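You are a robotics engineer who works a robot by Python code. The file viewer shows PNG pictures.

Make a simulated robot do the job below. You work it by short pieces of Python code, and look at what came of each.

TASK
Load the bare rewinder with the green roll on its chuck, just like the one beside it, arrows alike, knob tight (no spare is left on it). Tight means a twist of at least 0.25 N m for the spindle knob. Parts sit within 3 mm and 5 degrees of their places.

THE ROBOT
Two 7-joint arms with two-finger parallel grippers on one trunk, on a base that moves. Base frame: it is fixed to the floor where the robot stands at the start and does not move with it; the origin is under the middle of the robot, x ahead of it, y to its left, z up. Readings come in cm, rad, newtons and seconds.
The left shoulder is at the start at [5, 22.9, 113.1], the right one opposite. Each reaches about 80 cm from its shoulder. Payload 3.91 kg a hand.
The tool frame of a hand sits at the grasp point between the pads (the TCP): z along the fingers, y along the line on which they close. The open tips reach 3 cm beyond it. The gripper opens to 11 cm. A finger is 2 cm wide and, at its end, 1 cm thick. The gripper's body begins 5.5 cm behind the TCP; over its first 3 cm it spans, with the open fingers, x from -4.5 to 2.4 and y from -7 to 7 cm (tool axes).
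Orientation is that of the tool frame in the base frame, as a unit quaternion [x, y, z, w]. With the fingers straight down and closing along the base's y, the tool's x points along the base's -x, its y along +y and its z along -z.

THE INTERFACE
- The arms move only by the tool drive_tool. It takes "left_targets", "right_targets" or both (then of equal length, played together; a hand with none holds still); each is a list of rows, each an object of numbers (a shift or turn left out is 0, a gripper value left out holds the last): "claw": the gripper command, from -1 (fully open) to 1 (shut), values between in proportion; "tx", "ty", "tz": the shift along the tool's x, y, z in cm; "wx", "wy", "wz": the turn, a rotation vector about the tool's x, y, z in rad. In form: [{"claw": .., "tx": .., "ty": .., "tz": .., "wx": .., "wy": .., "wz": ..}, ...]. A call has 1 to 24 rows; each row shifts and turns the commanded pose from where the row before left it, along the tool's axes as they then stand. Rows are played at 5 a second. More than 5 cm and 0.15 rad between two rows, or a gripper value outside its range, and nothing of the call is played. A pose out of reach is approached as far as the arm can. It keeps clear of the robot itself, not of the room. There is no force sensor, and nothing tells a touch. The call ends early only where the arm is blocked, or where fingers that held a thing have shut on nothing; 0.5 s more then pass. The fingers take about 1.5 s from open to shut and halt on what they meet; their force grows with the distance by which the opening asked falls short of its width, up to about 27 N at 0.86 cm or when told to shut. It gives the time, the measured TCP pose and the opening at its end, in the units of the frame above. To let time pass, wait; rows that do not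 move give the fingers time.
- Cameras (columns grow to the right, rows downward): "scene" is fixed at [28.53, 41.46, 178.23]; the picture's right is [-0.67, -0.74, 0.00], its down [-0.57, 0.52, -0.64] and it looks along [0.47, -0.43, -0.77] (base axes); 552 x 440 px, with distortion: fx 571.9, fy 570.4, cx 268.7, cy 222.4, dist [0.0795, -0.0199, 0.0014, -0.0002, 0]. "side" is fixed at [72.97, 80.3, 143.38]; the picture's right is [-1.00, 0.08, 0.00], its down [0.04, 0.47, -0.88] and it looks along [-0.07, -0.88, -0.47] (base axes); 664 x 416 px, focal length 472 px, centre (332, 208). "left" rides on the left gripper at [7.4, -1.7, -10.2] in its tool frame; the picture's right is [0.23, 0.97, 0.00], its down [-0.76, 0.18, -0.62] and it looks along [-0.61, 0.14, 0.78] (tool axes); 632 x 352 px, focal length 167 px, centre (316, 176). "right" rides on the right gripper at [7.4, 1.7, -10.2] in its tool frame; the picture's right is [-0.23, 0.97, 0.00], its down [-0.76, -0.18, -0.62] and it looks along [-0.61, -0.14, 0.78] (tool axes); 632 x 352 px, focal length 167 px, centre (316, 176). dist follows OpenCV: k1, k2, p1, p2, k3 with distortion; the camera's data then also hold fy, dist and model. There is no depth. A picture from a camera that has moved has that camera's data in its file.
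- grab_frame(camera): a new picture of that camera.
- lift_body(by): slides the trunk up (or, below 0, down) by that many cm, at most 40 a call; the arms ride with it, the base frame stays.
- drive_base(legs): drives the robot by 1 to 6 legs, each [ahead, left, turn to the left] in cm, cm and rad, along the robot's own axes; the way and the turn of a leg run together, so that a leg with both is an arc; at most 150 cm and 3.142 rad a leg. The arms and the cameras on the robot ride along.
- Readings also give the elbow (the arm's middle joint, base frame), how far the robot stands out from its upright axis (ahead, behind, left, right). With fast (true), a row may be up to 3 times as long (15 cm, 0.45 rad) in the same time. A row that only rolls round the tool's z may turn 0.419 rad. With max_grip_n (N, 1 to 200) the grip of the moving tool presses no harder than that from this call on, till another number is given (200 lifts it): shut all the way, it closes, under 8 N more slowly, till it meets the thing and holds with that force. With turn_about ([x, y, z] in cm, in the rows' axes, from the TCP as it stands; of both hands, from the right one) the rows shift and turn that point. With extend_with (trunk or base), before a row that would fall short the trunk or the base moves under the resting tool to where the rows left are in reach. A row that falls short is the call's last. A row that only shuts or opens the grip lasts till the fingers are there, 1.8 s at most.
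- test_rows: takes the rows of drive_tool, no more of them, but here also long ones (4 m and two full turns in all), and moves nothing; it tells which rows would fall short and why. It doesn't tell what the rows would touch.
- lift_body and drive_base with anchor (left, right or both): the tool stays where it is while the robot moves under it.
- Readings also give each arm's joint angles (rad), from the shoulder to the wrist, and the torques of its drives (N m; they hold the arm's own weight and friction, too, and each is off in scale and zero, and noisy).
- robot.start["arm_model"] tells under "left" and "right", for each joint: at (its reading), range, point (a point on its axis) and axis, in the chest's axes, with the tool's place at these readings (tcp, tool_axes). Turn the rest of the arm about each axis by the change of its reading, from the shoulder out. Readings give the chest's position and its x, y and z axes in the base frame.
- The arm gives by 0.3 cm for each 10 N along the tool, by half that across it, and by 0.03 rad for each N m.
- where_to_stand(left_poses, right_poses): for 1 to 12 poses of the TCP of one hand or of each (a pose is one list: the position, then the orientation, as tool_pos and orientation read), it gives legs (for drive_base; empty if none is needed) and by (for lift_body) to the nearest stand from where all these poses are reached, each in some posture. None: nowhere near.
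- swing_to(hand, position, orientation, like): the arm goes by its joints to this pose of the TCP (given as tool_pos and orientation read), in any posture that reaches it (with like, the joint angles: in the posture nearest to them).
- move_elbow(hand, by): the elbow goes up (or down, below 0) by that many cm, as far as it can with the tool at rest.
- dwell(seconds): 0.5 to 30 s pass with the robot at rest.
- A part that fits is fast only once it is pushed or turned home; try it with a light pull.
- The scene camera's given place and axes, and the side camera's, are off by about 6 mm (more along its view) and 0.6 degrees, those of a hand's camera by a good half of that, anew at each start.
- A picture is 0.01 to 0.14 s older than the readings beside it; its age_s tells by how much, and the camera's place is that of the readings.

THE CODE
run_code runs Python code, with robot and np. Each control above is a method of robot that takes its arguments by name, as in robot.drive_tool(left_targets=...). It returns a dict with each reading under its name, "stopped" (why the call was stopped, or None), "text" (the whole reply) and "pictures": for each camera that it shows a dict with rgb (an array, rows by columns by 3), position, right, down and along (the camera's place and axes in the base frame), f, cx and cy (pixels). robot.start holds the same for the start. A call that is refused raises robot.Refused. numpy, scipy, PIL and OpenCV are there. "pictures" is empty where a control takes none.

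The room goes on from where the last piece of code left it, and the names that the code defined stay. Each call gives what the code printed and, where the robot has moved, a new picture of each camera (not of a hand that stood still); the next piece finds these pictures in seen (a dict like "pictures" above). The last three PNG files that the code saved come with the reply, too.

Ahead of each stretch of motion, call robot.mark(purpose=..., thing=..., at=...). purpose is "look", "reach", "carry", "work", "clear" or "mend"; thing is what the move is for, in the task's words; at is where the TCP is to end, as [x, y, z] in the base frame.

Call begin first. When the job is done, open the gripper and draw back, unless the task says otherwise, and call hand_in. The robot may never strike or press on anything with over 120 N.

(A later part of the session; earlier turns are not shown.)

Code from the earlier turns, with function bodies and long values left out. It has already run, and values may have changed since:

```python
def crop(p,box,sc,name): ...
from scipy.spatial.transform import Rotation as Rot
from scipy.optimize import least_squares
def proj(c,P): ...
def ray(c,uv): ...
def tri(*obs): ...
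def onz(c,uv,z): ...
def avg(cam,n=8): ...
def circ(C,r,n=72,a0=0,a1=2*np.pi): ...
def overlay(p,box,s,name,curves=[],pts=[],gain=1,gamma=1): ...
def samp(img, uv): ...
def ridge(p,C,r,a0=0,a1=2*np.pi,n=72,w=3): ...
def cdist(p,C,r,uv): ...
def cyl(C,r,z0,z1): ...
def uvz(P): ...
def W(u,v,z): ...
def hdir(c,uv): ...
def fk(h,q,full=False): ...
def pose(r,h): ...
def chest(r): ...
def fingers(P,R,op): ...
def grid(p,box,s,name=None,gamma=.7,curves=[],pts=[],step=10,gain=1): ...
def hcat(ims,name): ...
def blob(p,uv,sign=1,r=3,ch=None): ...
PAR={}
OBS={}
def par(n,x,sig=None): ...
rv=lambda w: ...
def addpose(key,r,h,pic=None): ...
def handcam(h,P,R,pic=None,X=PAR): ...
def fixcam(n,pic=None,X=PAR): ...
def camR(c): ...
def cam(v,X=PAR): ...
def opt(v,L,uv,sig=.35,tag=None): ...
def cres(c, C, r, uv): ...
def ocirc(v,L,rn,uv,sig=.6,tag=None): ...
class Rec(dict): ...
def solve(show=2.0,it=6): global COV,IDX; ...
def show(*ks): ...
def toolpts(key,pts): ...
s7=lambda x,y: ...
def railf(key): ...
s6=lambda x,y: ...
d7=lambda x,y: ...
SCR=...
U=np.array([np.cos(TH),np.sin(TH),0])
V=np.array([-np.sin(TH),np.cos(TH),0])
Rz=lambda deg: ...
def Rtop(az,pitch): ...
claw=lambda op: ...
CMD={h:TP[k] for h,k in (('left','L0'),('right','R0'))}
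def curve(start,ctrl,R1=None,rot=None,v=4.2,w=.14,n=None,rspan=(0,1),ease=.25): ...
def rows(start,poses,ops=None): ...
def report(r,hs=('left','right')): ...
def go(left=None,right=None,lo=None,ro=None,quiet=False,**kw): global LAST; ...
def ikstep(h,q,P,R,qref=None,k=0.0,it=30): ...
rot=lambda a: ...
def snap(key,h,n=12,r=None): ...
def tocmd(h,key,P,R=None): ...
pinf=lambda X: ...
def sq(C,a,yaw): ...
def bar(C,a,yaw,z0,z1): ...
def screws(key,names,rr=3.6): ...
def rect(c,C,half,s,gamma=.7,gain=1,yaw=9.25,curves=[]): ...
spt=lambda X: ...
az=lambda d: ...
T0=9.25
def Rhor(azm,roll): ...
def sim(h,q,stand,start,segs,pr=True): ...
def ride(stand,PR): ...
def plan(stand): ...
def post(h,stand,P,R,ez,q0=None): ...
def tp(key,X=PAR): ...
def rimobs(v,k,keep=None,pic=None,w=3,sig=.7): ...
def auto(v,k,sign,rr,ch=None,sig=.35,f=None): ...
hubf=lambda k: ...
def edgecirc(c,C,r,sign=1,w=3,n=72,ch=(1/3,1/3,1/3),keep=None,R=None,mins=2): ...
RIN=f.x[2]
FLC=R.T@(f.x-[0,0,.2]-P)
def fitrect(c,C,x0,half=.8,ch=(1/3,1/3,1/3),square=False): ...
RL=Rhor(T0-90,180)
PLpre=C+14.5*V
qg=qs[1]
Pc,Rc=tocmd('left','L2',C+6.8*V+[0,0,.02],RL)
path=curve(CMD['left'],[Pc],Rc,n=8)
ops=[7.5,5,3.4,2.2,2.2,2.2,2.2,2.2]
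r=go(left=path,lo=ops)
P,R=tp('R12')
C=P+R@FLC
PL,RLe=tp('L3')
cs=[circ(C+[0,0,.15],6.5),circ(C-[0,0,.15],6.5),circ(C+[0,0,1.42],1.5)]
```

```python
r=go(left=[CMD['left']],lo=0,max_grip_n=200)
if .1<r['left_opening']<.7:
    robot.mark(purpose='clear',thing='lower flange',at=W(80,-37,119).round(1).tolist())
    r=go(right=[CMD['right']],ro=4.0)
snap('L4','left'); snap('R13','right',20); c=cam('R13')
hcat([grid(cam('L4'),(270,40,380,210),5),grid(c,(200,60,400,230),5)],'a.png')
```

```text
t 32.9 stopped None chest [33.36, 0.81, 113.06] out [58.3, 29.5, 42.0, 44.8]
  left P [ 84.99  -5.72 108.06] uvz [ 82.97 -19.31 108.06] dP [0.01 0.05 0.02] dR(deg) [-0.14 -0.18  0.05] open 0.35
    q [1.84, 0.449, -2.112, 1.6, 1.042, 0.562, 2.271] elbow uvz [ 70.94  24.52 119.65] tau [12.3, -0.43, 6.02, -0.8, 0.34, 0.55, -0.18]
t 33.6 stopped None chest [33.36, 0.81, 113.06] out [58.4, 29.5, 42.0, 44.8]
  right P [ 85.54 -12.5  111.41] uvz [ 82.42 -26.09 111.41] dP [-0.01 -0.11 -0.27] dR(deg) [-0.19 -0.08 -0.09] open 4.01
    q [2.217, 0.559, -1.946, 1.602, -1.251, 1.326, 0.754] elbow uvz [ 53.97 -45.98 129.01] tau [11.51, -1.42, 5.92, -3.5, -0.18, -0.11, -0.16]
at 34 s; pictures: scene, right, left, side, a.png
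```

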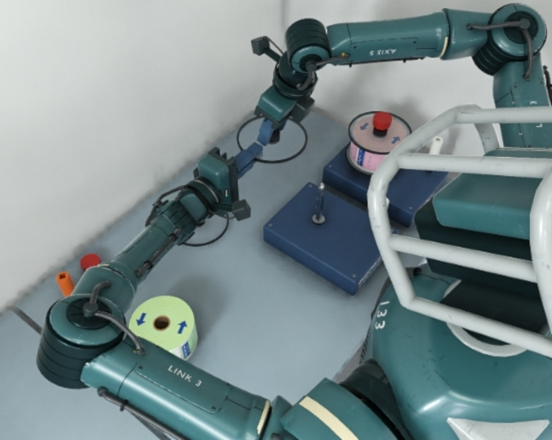

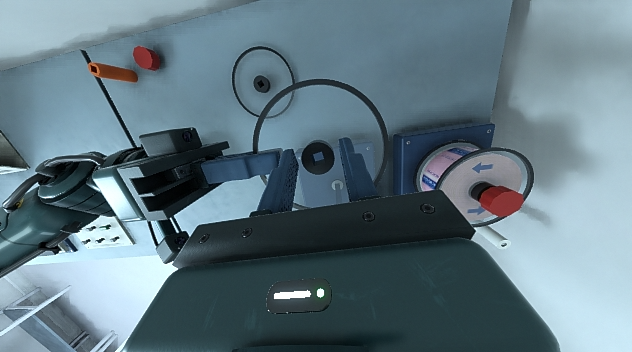

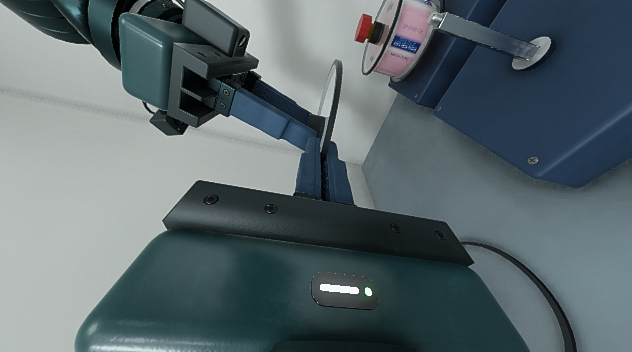

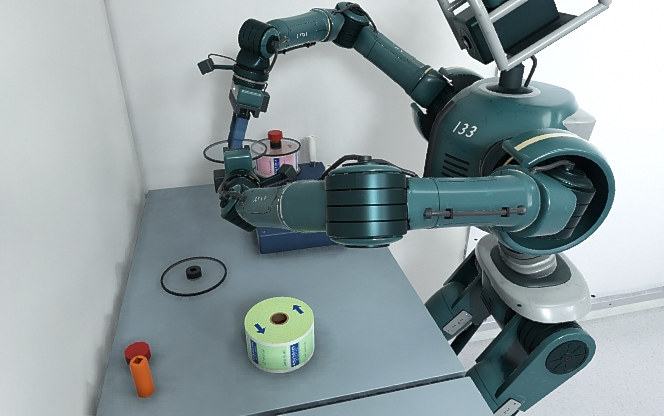

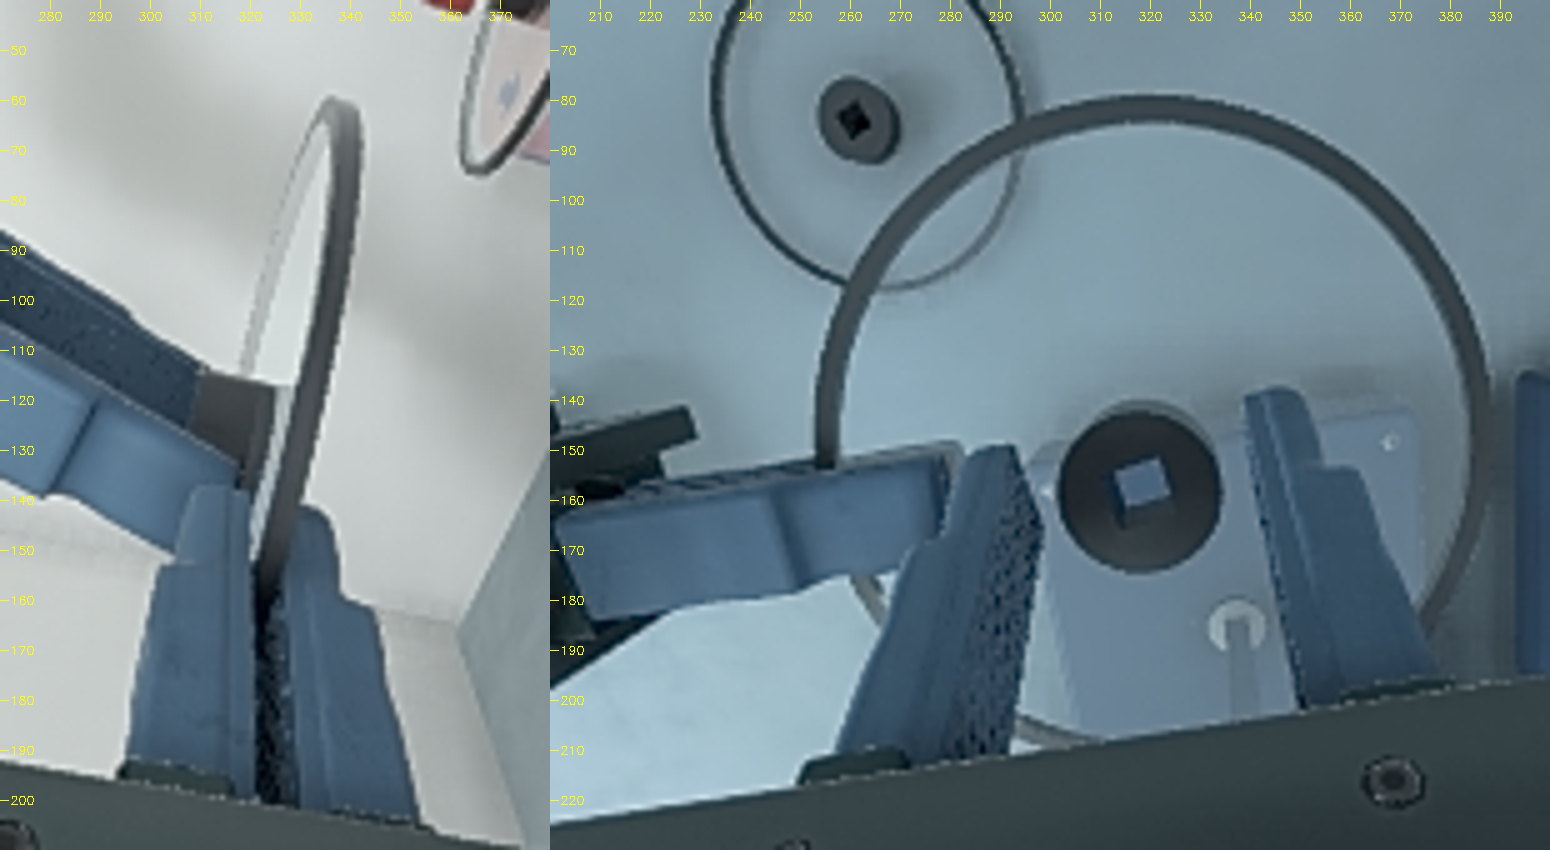

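```python
screws('R13',('sA','sC'),3); auto('R13','roll',-1,9,[0,1,0]); auto('R13','hub1',-1,5,None,.4,hubf('fl1'))
for k in ('L3','L4'):
    opt(k,'sE',blob(cam(k),(533.7,161),1,7),.8)
solve(1.5,2); c=cam('R13'); P,R=tp('R13'); C=P+R@FLC; PL,RLe=tp('L4')
uv=edgecirc(c,C+[0,0,.2],6.0,-1,keep=lambda u:(u[:,1]<150)|((u[:,1]<178)&(u[:,0]>370)))
f=least_squares(lambda x:cres(c,x,RIN,uv),C+[0,0,.2],loss='soft_l1'); C=f.x-[0,0,.2]; print(f.fun.std())
fr=fitrect(c,C+[0,0,1.42],[.15,0,.75,.85,8],.85,(0,0,1)); print(fr)
FLC_L=RLe.T@(C-PL); FLR_L=RLe.T@Rz(T0+fr[0][4]); print(FLC_L,FLR_L)
FLC_L[1]=0
azL=-90+fr[0][4]; RL2=Rhor(T0+azL,0); print('square yaw after',(az(RL2@FLR_L[:,0])-T0+45)%90-45)
P0=CMD['right'][0]
pr=curve(CMD['right'],[P0+[0,0,6],W(76,-27.5,121)],Rtop(T0,29),v=4)
tip=spt(PAR); Ph=tip+[0,0,1.42+.7]-RL2@FLC_L; PL0,RL0=CMD['left']
E=RL0@Rhor(T0-90,180).T
pl=curve(CMD['left'],[PL0+[0,0,1]-3*U,Ph+[0,0,5],Ph],rot=lambda a:E@Rhor(T0-90+(azL+90)*a,180+180*a),rspan=(0,.8),w=.148,v=2)
print(len(pr),len(pl),robot.test_rows(left_targets=rows(CMD['left'],pl[::2]))['text'])
dm=min(np.linalg.norm((circ([0,0,0],rr)[:,[0,2,1]]+FLC_L)@R_.T+P_-tip,axis=1).min() for P_,R_ in pl[:-4] for rr in (3,4.5,6.5)); print('min dist to spindle tip',dm)
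if dm>1.5:
    r=go(right=pr,ro=[4,4,4.5]+[5.5]*(len(pr)-3))
    robot.mark(purpose='carry',thing='lower flange',at=(PAR['sp']+[0,0,2.3]-RL2@FLC_L).round(1).tolist())
    r=go(left=pl)
    snap('L5','left'); snap('R14','right',20); PL,RLe=tp('L5'); C=PL+RLe@FLC_L
    cs=[circ(C+[0,0,.17],6.5),circ(C-[0,0,.17],6.5),circ(C-[0,0,1.42],1.5),circ(tip,.3)]+bar(PAR['sp'],1,9.25,PAR['sp'][2],PAR['zsp'][0]-1)
    hcat([grid(cam('L5'),(200,40,380,210),5,curves=cs),grid(cam('R14'),(270,120,380,210),8,curves=cs[:4])],'a.png')
```

```text
sA [0.37 0.17] sC [0.17 0.17] 
R13 roll [-4.92  2.91]
R13 hub1 [0.83 0.51]
  res ('R13', 'roll') [12.4 -6.1]
  res ('R13', 'hub1') [-2.2 -0.3]
0.3121574341721076
(array([ 0.18, -0.04,  0.7 ,  0.83,  8.83,  0.01]), np.float64(0.24362995948882266))
[0.02 0.23 6.79] [[-0.99  0.16  0.  ]
 [-0.    0.   -1.  ]
 [-0.16 -0.99 -0.  ]]
square yaw after -0.26895904949873284
5 26 every row is in reach
min dist to spindle tip 4.23934523048942
t 35.1 stopped None chest [33.34, 0.86, 113.06] out [55.2, 29.5, 42.0, 48.7]
  right P [ 79.37 -14.88 121.  ] uvz [ 75.95 -27.44 121.  ] dP [-0.06  0.05  0.  ] dR(deg) [-0.02 -0.05 -0.01] open 5.49
    q [2.468, 0.721, -1.88, 1.817, -1.255, 1.398, 0.89] elbow uvz [ 46.84 -48.99 131.72] tau [8.66, -2.03, 5.35, -3.8, -0.3, -0.32, -0.15]
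t 41.2 stopped None chest [33.45, 0.82, 113.09] out [49.5, 29.5, 43.8, 48.7]
  left P [ 73.56  -8.94 103.76] uvz [ 71.17 -20.65 103.76] dP [ 0.03 -0.04  0.11] dR(deg) [-0.09  0.05 -0.05] open 0.34
    q [1.223, 0.574, -1.531, 2.082, -0.291, -0.237, -0.033] elbow uvz [ 69.23  28.09 104.1 ] tau [10.48, -0.84, 6.43, 2.87, -0.22, 0.0, -0.15]
at 41 s; pictures: scene, right, left, side, a.png
```

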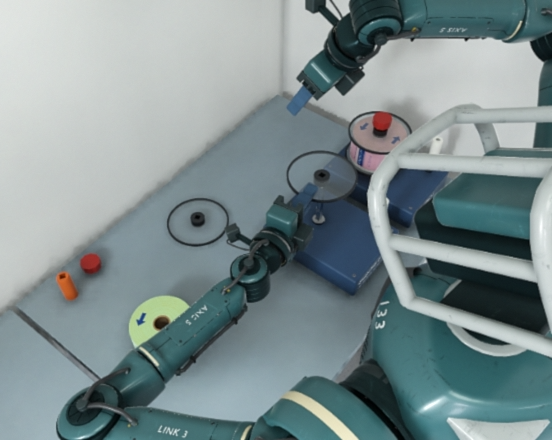

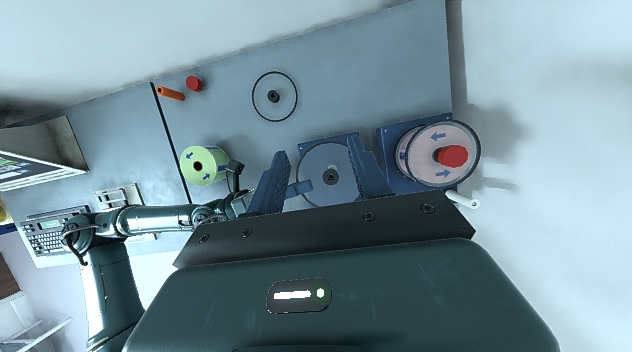

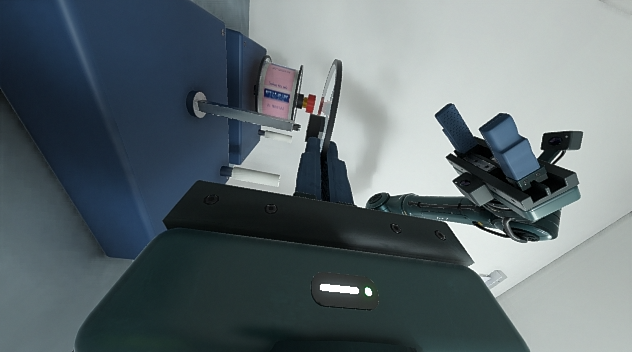

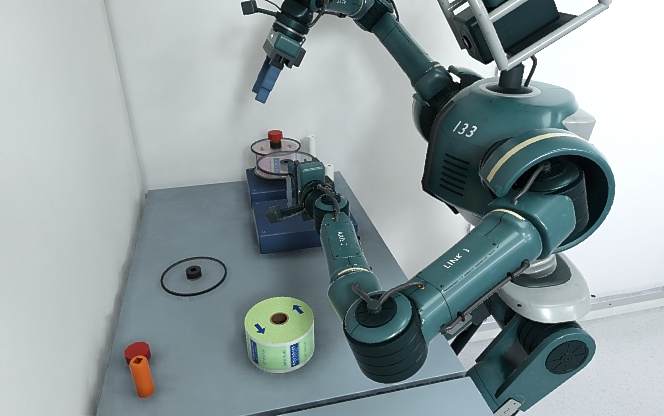

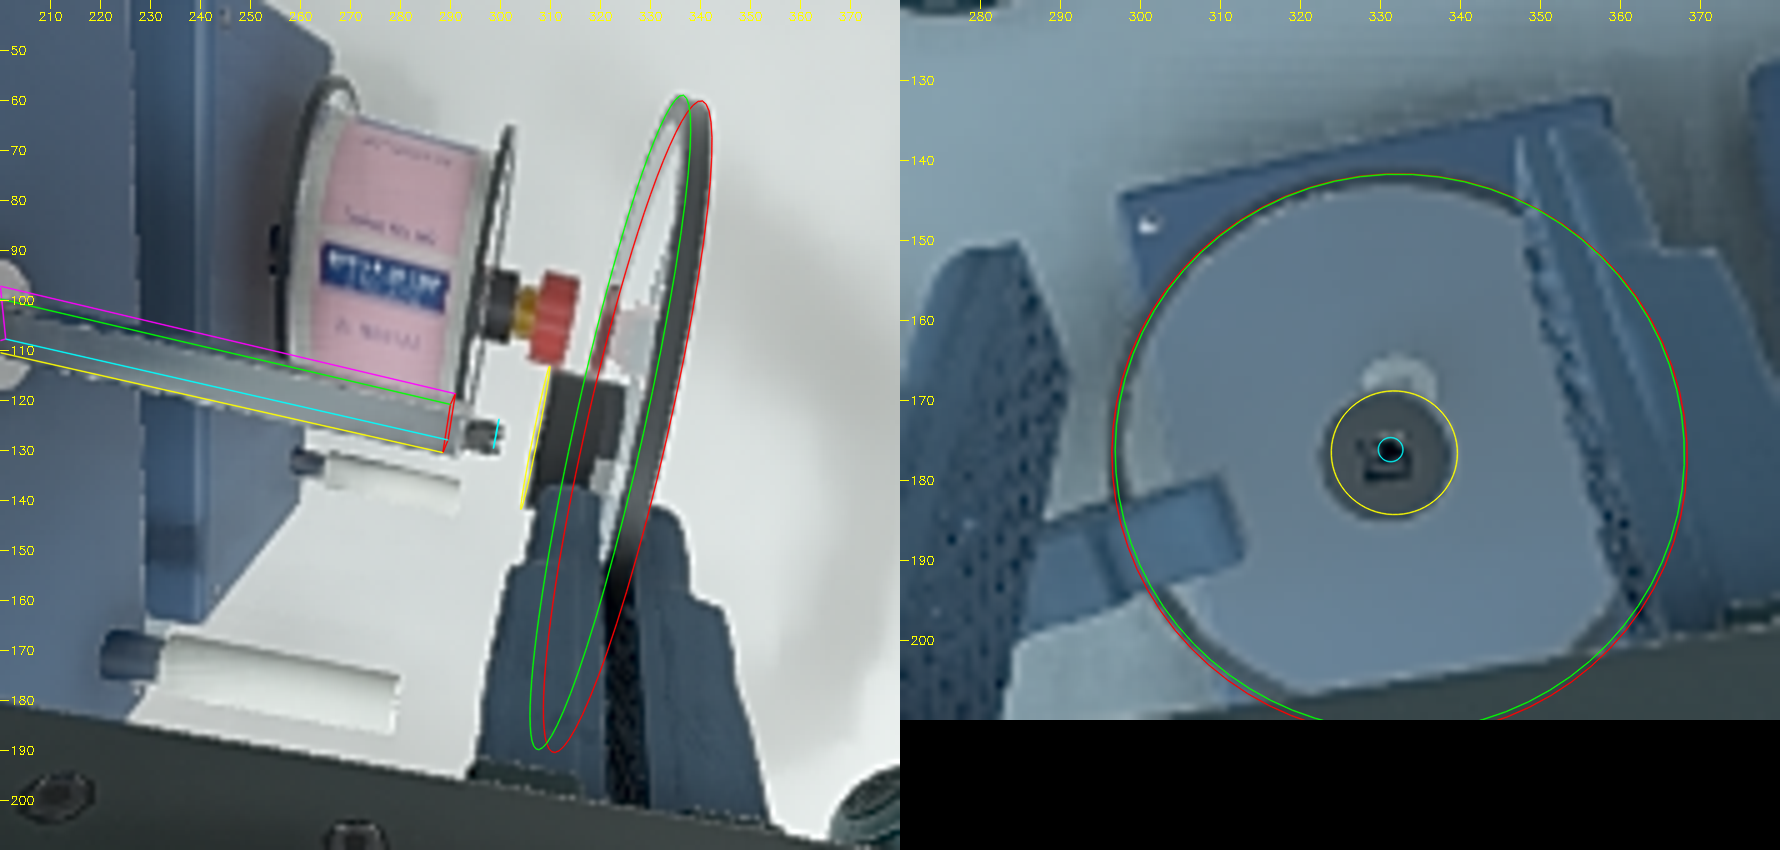

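```python
del OBS[('R13','roll')]
r=robot.move_elbow(hand='left',by=13); LAST=r; report(r)
snap('L6','left',16); snap('R15','right',24); sd1=avg('side',4); sc1=avg('scene',4)
screws('R15',('sE','sC'),2.5); auto('R15','roll',-1,8,[0,1,0]); auto('R15','hub1',-1,4,None,.4,hubf('fl1')); rimobs('R15','fl1',sig=1.)
solve(1.5,3); PL,RLe=tp('L6'); C=PL+RLe@FLC_L; tip=spt(PAR); print(C-tip)
cs=[circ(C+[0,0,.17],6.5),circ(C-[0,0,.17],6.5),circ(C-[0,0,1.42],1.5),circ(tip,.3),circ(PAR['sp'],1.2)]+bar(PAR['sp'],1,9.25,PAR['sp'][2],PAR['zsp'][0]-1)
grid(cam('L6'),(175,80,335,155),11,'a.png',curves=cs[2:],gamma=.8)
hcat([grid(cam('R15'),(290,135,375,210),10,curves=cs[:5]),grid(fixcam('scene',sc1),(280,145,365,230),9,curves=cs[:5])],'b.png')
```

```text
t 42.7 stopped None chest [33.45, 0.81, 113.12] out [49.6, 29.5, 41.9, 48.7]
  left P [ 73.75  -8.99 103.49] uvz [ 71.35 -20.73 103.49] dP [ 0.22 -0.09 -0.16] dR(deg) [-0.09  0.05 -0.05] open 0.34
    q [1.744, 0.461, -2.091, 2.08, -0.99, -0.567, 0.993] elbow uvz [ 71.84  24.8  117.26] tau [11.46, -0.54, 6.25, 1.2, -0.25, -1.02, -0.2]
  right P [ 79.39 -14.81 120.87] uvz [ 75.98 -27.38 120.87] dP [-0.04  0.12 -0.13] dR(deg) [-0.11  0.05 -0.15] open 5.49
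    q [2.466, 0.721, -1.881, 1.817, -1.255, 1.395, 0.89] elbow uvz [ 46.74 -49.11 131.77] tau [9.92, -2.39, 5.13, -3.85, -0.37, -0.18, -0.14]
sE [-0.62 -0.21] sC [-0.06 -0.04] 
R15 roll [-0.02 -0.66]
R15 hub1 [-0.2 -0.6]
[ 0.16 -0.13  2.07]
at 43 s; pictures: scene, side, a.png, b.png
```

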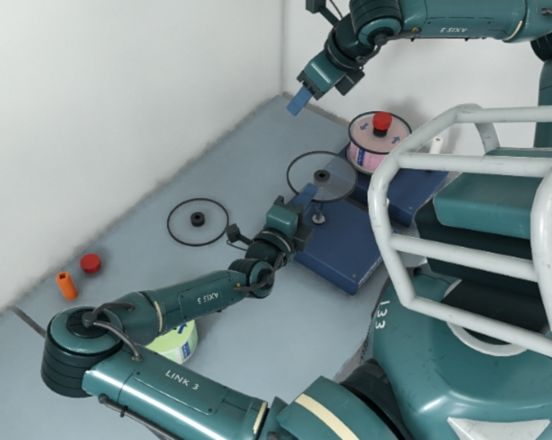

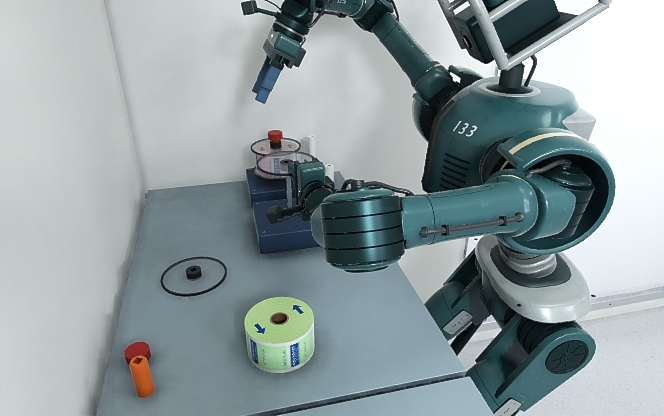

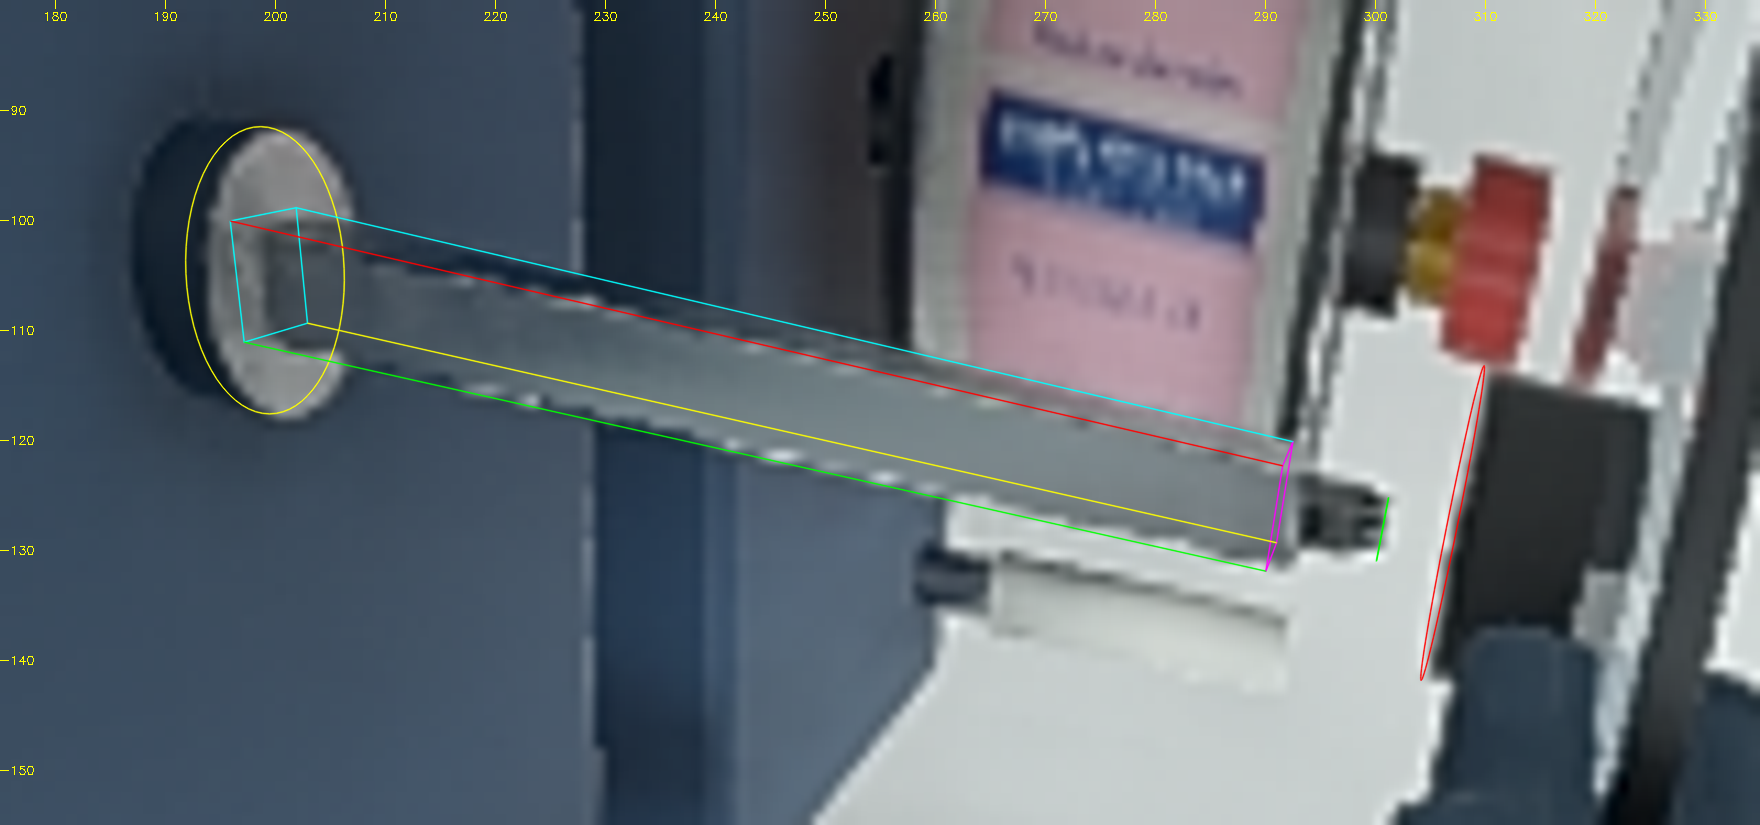

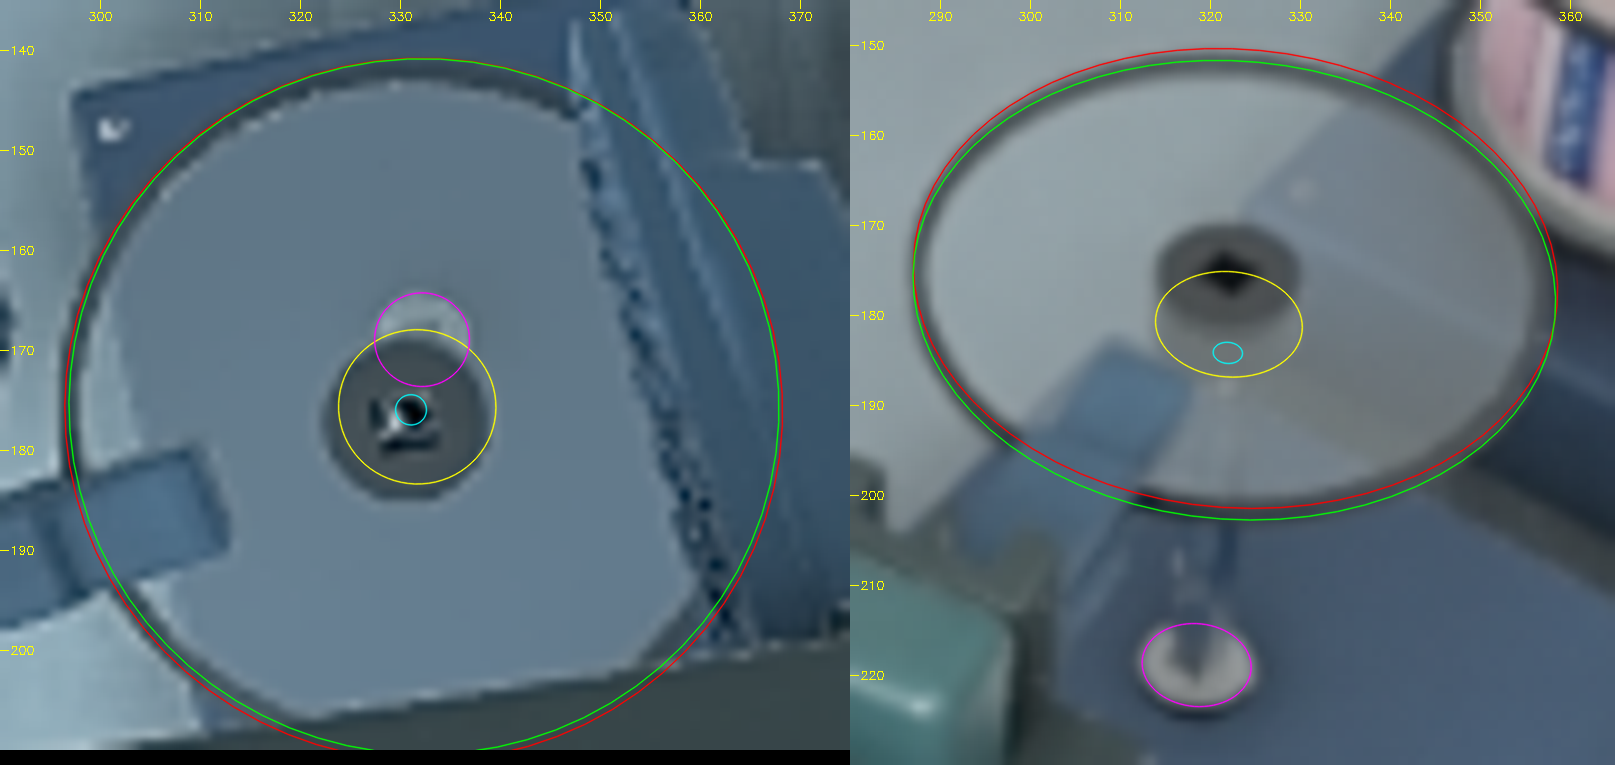

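```python
opt('L6','sp',(200.6,104.8),.5); opt('L6',spt,(300.8,127.6),.4,'sptop'); opt('R15','sp',(332.0,168.8),.4)
par('fh',C); par('flcl',FLC_L,[.1,.05,.1])
OBS['fh_link']=lambda X:(tp('L6',X)[0]+tp('L6',X)[1]@X['flcl']-X['fh'])/.01
rimobs('R15','fh',lambda u:((u[:,0]<345)&(u[:,1]<180))|((u[:,1]>196)&(u[:,0]<315)),w=2.5,sig=.8)
rimobs('scene','fh',lambda u:(u[:,0]<340)&(u[:,1]<190),pic=fixcam('scene',sc1),w=3.5,sig=.8)
topf=lambda X:X['fh']+[0,0,.18]
opt('R15',topf,(330.5,177.1),.3,'fhc'); opt('scene',topf,(321.9,175.4),.3,'fhc')
uvh=edgecirc(cam('L6'),C+[0,0,.17],6.5,1,keep=lambda u:(u[:,1]<135)&(u[:,0]>proj(cam('L6'),C)[0][0]+8)&(u[:,1]>66),w=2)
ocirc('L6',topf,'rout',uvh,.6,'fhrim'); par('rout',6.5,.03)
solve(1.5,3); show('fh','flcl','sp','zsp','rout'); tip=spt(PAR); print(PAR['fh']-tip)
PL,RLe=tp('L6'); print('tilt',np.degrees(RLe[:,1]),'yaw',(az(RLe@FLR_L[:,0])-T0+45)%90-45)
C=PAR['fh']; cs=[circ(C+[0,0,.17],6.5),circ(C-[0,0,.17],6.5),circ(C-[0,0,1.38],1.5),circ(tip,.3),circ(PAR['sp'],1.2),circ(C-[0,0,.17],1.5),np.array([C,C-[0,0,4]])]
hcat([grid(cam('L6'),(280,50,350,155),8,curves=cs,gamma=.8),grid(fixcam('side',sd1),(245,140,325,215),10,curves=cs)],'a.png')
```

```text
fh [75.808, -15.331, 103.598] +- [0.038, 0.042, 0.041]
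flcl [0.03, -0.003, 6.73] +- [0.041, 0.021, 0.054]
sp [75.662, -15.349, 91.529] +- [0.032, 0.041, 0.049]
zsp [101.533] +- [0.039]
rout [6.477] +- [0.028]
[0.15 0.02 2.06]
tilt [ 0.21  0.24 57.29] yaw -0.5572080207194006
at 43 s; pictures: a.png
```

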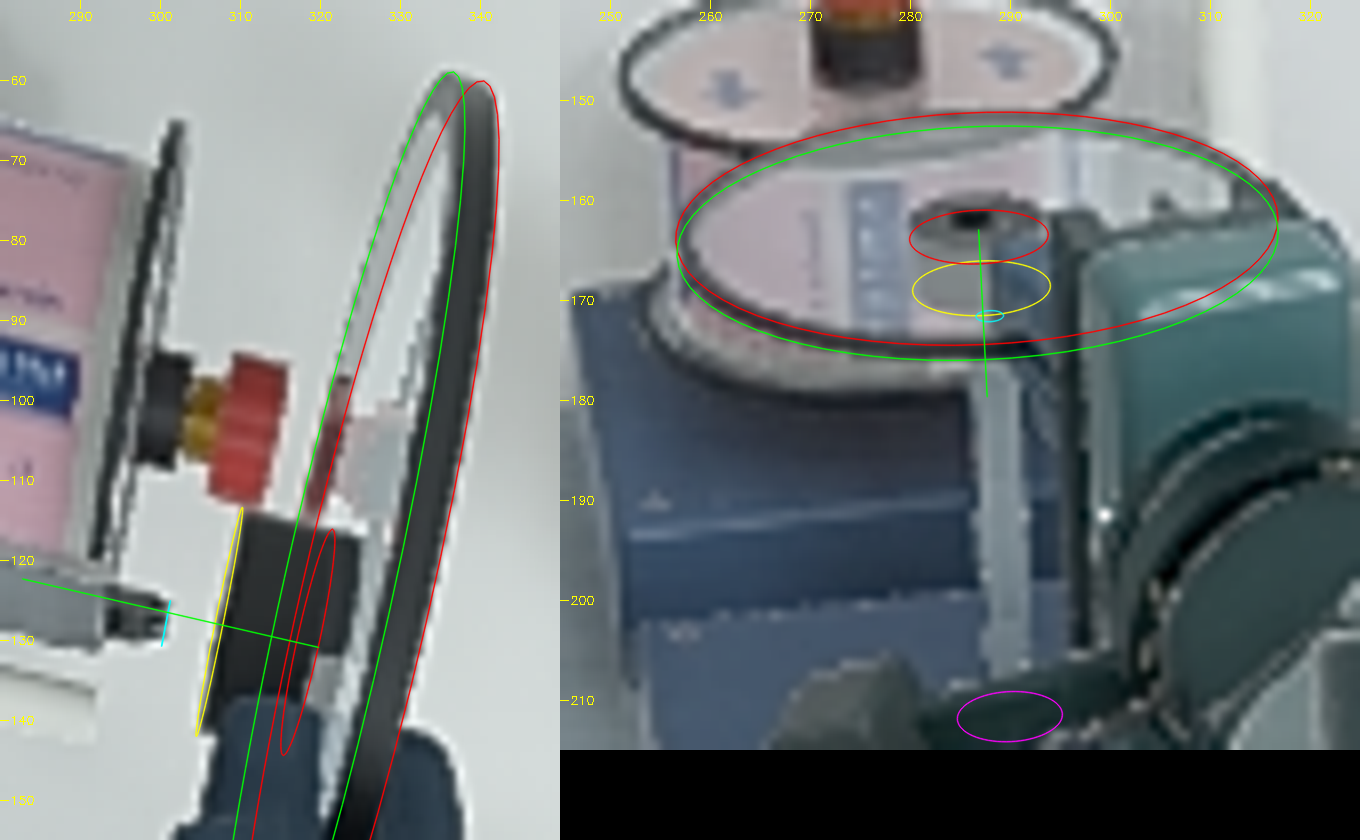

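```python
P0,Rc=CMD['left']; dx=np.array([-.13,-.02,0])
r=go(left=[(P0+dx+[0,0,z],Rc) for z in (-.2,-.55,-.9,-1.25,-1.55,-1.85,-2.2)])
snap('L7','left',12); snap('R16','right',12)
PL,RLe=tp('L7'); C=PL+RLe@PAR['flcl']; print(C-tip)
cs=[circ(C+[0,0,.17],6.48),circ(C-[0,0,.17],6.48),circ(C-[0,0,1.38],1.5),circ(tip,.3),circ(PAR['sp'],1.2),np.array([C,C-[0,0,4]])]
hcat([grid(cam('L7'),(190,50,350,165),7,curves=cs,gamma=.8),grid(cam('R16'),(315,160,345,195),18)],'a.png')
```

```text
t 44.6 stopped None chest [33.44, 0.8, 113.13] out [49.5, 29.5, 41.8, 48.7]
  left P [ 73.52  -8.85 101.39] uvz [ 71.14 -20.55 101.39] dP [ 0.12  0.07 -0.06] dR(deg) [-0.02  0.14 -0.14] open 0.34
    q [1.676, 0.457, -2.096, 2.059, -1.042, -0.578, 0.981] elbow uvz [ 71.83  24.61 115.08] tau [11.48, 0.63, 6.1, 1.02, -0.21, -1.01, -0.18]
[-0.09 -0.01 -0.12]
at 45 s; pictures: scene, left, side, a.png
```

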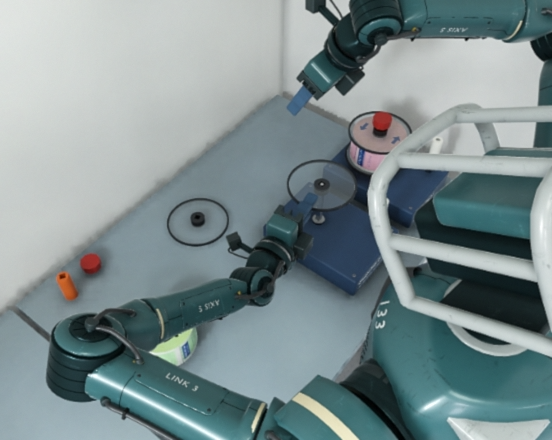

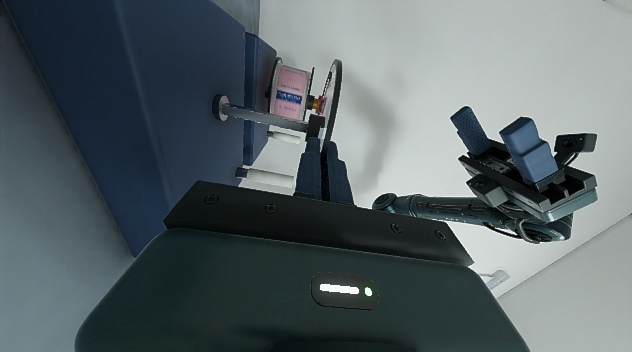

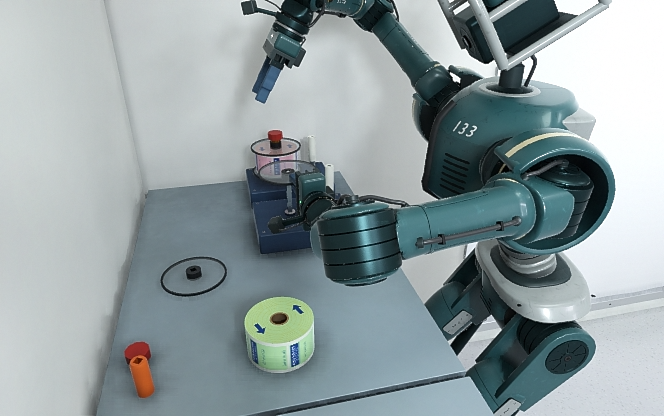

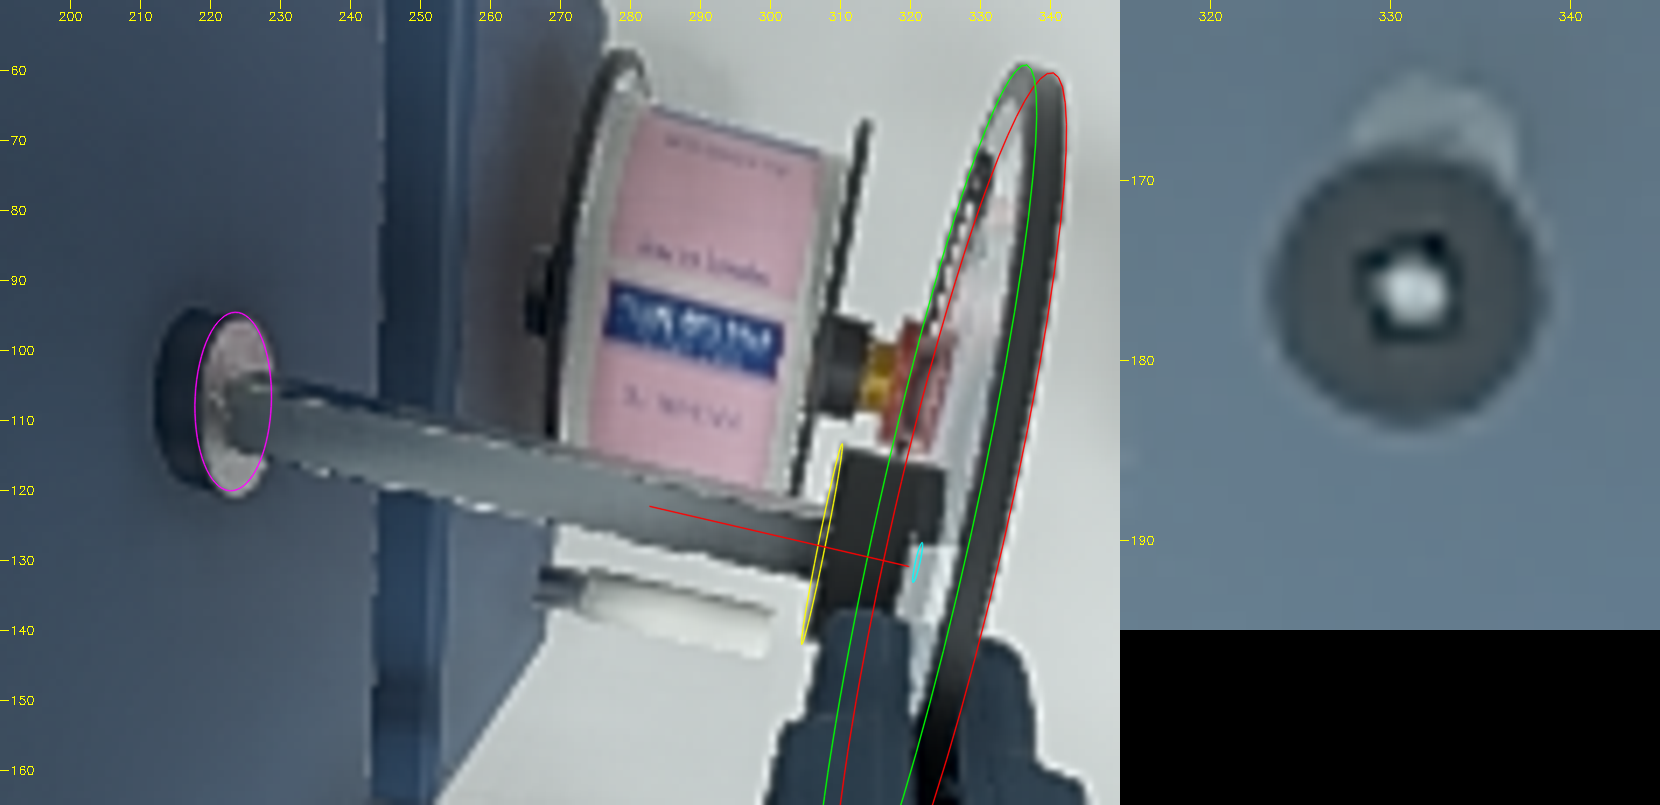

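```python
cT=handcam('left',np.zeros(3),np.eye(3))
def onx(c,uv,x):
    o,v=ray(c,uv); return o+v*(x-o[0])/v[0]
print('rail',onx(cT,(197.5,180.3),2.35),onx(cT,(447,222),2.35),'housing',onx(cT,(110,275),2.6),onx(cT,(520,335),2.6),'finger',onx(cT,(302,153),1.1),onx(cT,(297.5,177),1.1),onx(cT,(296,192),1.1))
print('base edge',uvz(onz(cam('L3'),(545,182),91))-uvz(PAR['sp']))
P0,Rc=CMD['left']; dz=93.75-tp('L7')[0][2]
if abs(onx(cT,(110,275),2.6)[1])<6.9:
    r=go(left=curve(CMD['left'],[P0+[0,0,dz]],v=1.2))
    snap('L8','left',12); PL,RLe=tp('L8'); C=PL+RLe@PAR['flcl']; print(C-PAR['sp'])
    cs=[circ(C+[0,0,.17],6.48),circ(C-[0,0,.17],6.48),circ(C-[0,0,1.38],1.5),circ(tip,.3),circ(PAR['sp'],1.2)]
    grid(cam('L8'),(230,50,420,210),6,'a.png',curves=cs,gamma=.7)
```

```text
rail [ 2.35 -5.39 -5.64] [ 2.35  5.39 -5.61] housing [ 2.6  -5.3  -8.97] [ 2.6   4.76 -9.48] finger [ 1.1  -1.62 -0.2 ] [ 1.1  -1.67 -2.88] [ 1.1  -1.63 -4.11]
base edge [ 7.6   8.34 -0.53]
t 46.6 stopped None chest [33.45, 0.82, 113.06] out [49.5, 29.5, 40.5, 48.7]
  left P [73.42 -9.03 93.67] uvz [ 71.01 -20.71  93.67] dP [ 0.02 -0.11 -0.13] dR(deg) [-0.08 -0.03 -0.13] open 0.34
    q [1.491, 0.412, -2.152, 1.929, -1.251, -0.642, 1.037] elbow uvz [ 71.73  23.41 109.72] tau [11.29, -0.99, 6.29, 2.46, -0.33, -1.14, -0.2]
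[-0.17 -0.07  2.24]
at 47 s; pictures: scene, left, side, a.png
```

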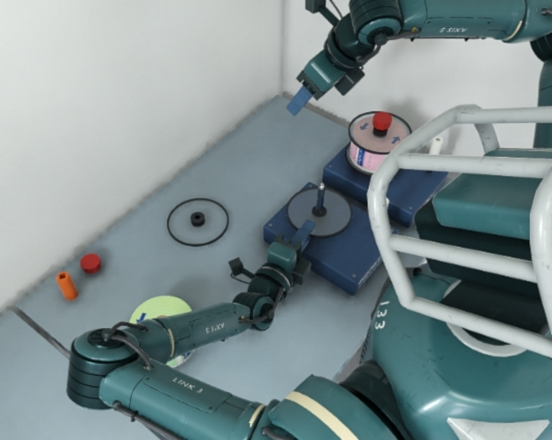

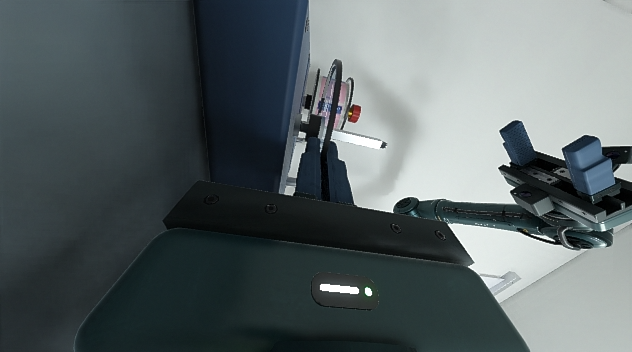

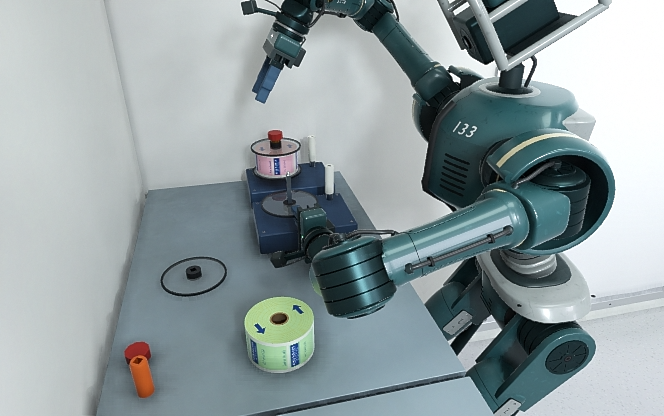

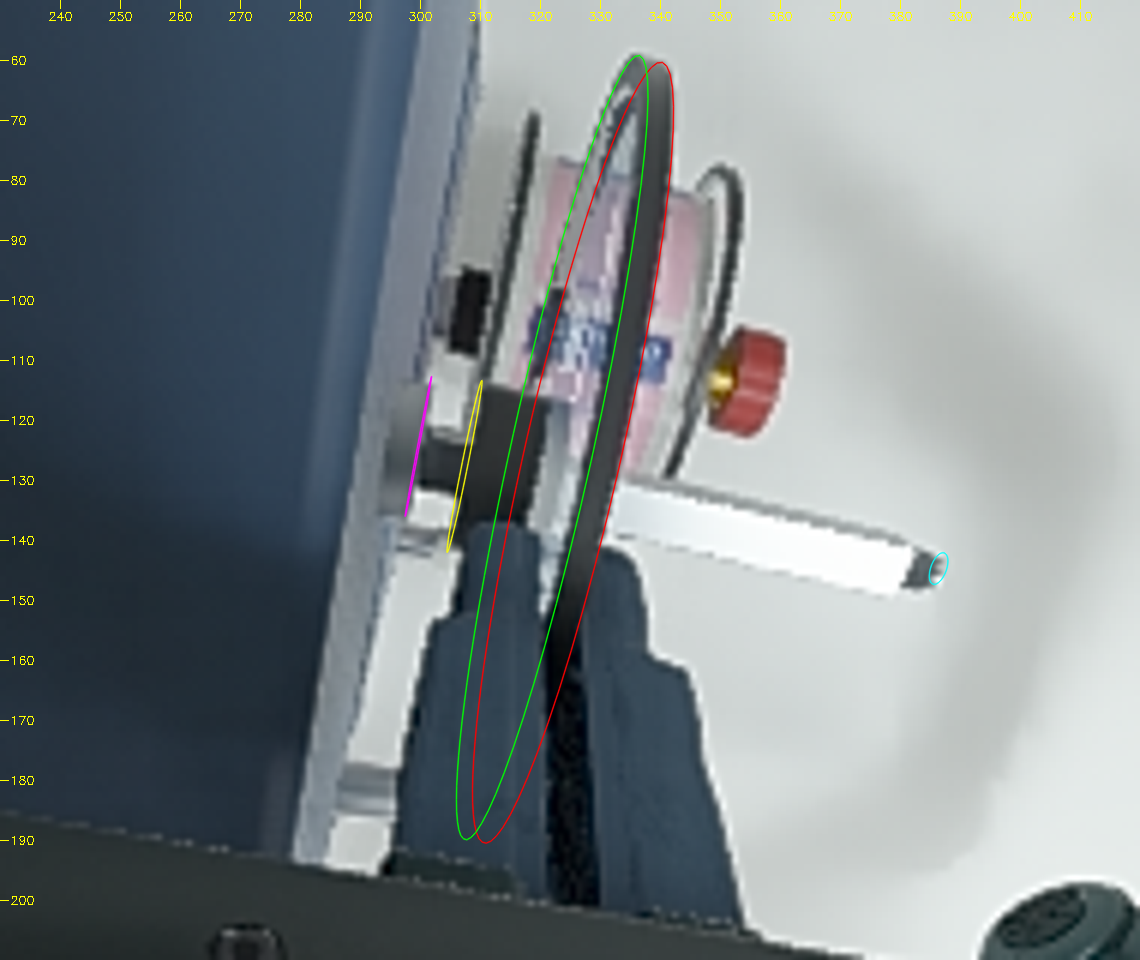

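```python
P0,Rc=CMD['left']; zb=-Rc[:,2]; zb[2]=0
robot.mark(purpose='clear',thing='lower flange',at=(P0+6*zb+[0,0,10]).round(1).tolist())
P1=P0+[0,0,-.2]
path=[(P0+[0,0,-.1],Rc),(P1,Rc),(P1+.3*zb,Rc),(P1+1.2*zb,Rc),(P1+2.4*zb,Rc),(P1+3.7*zb,Rc),(P1+4.9*zb+[0,0,.4],Rc),(P1+5.7*zb+[0,0,2],Rc),(P1+6*zb+[0,0,5],Rc),(P1+6*zb+[0,0,8.3],Rc),(P1+6*zb+[0,0,10.2],Rc)]
r=go(left=path,lo=1.6)
snap('L9','left',12); snap('R17','right',12); C=PAR['sp']+[0,0,1.38]
cs=[circ(C+[0,0,.17],6.48),circ(C-[0,0,.17],6.48),circ(C+[0,0,.17],1.5),circ(tip,.3)]+bar(PAR['sp'],1,9.25,C[2]+.17,PAR['zsp'][0]-.85)
hcat([grid(cam('L9'),(180,20,330,170),6,curves=cs,gamma=.7),grid(cam('R17'),(295,135,370,205),11,curves=cs[:4])],'a.png')
stand=(np.array(LAST['chest position']),-0.1)
G_CH=np.array([0,0,1.5]); RCH=Rtop(T0+0,28); Pg=PAR['chuck']-[0,0,1.6]-RCH@G_CH; Ppre=Pg+[0,0,7]
qg=post('left',stand,Ppre,RCH,121)[1]; q0=np.array(LAST['left_joint angles']); print(qg)
for a in np.linspace(0,1,9):
    p,Rr,pt,ax=fk('left',q0+(qg-q0)*a,True); print(uvz(p+Rr@[0,0,3]+stand[0]),uvz(p+Rr@[9,-1.7,-11]+stand[0]),uvz(pt[3]+stand[0]))
```

```text
t 49.5 stopped None chest [33.45, 0.82, 113.12] out [49.6, 29.5, 48.5, 48.7]
  left P [ 71.65  -2.97 103.62] uvz [ 70.24 -14.45 103.62] dP [ 0.09  0.24 -0.18] dR(deg) [-0.09  0.05 -0.05] open 1.63
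    q [1.719, 0.702, -2.094, 2.234, -1.124, -0.489, 1.005] elbow uvz [ 68.79  31.79 115.65] tau [9.59, -1.02, 6.1, 1.84, -0.1, -0.99, -0.2]
[ 1.93  0.69 -2.07  1.39 -1.63  1.04  0.89]
[ 70.78 -17.5  103.69] [ 77.59  -2.31 101.93] [ 69.11  31.72 115.79]
[ 73.85 -17.24 100.92] [ 81.03  -2.21 102.49] [ 69.04  31.7  116.45]
[ 77.63 -15.98  98.25] [ 84.55  -1.57 103.19] [ 68.96  31.69 117.11]
[ 81.97 -13.64  95.95] [ 88.1   -0.36 104.08] [ 68.86  31.68 117.76]
[ 86.62 -10.18  94.27] [ 91.61   1.45 105.22] [ 68.75  31.67 118.42]
[91.24 -5.63 93.4 ] [ 94.96   3.89 106.65] [ 68.61  31.67 119.07]
[95.48 -0.11 93.45] [ 98.03   6.93 108.41] [ 68.46  31.67 119.72]
[98.95  6.16 94.46] [100.65  10.53 110.52] [ 68.29  31.67 120.36]
[101.32  12.9   96.36] [102.69  14.6  112.95] [ 68.11  31.67 121.  ]
at 50 s; pictures: scene, left, side, a.png
```

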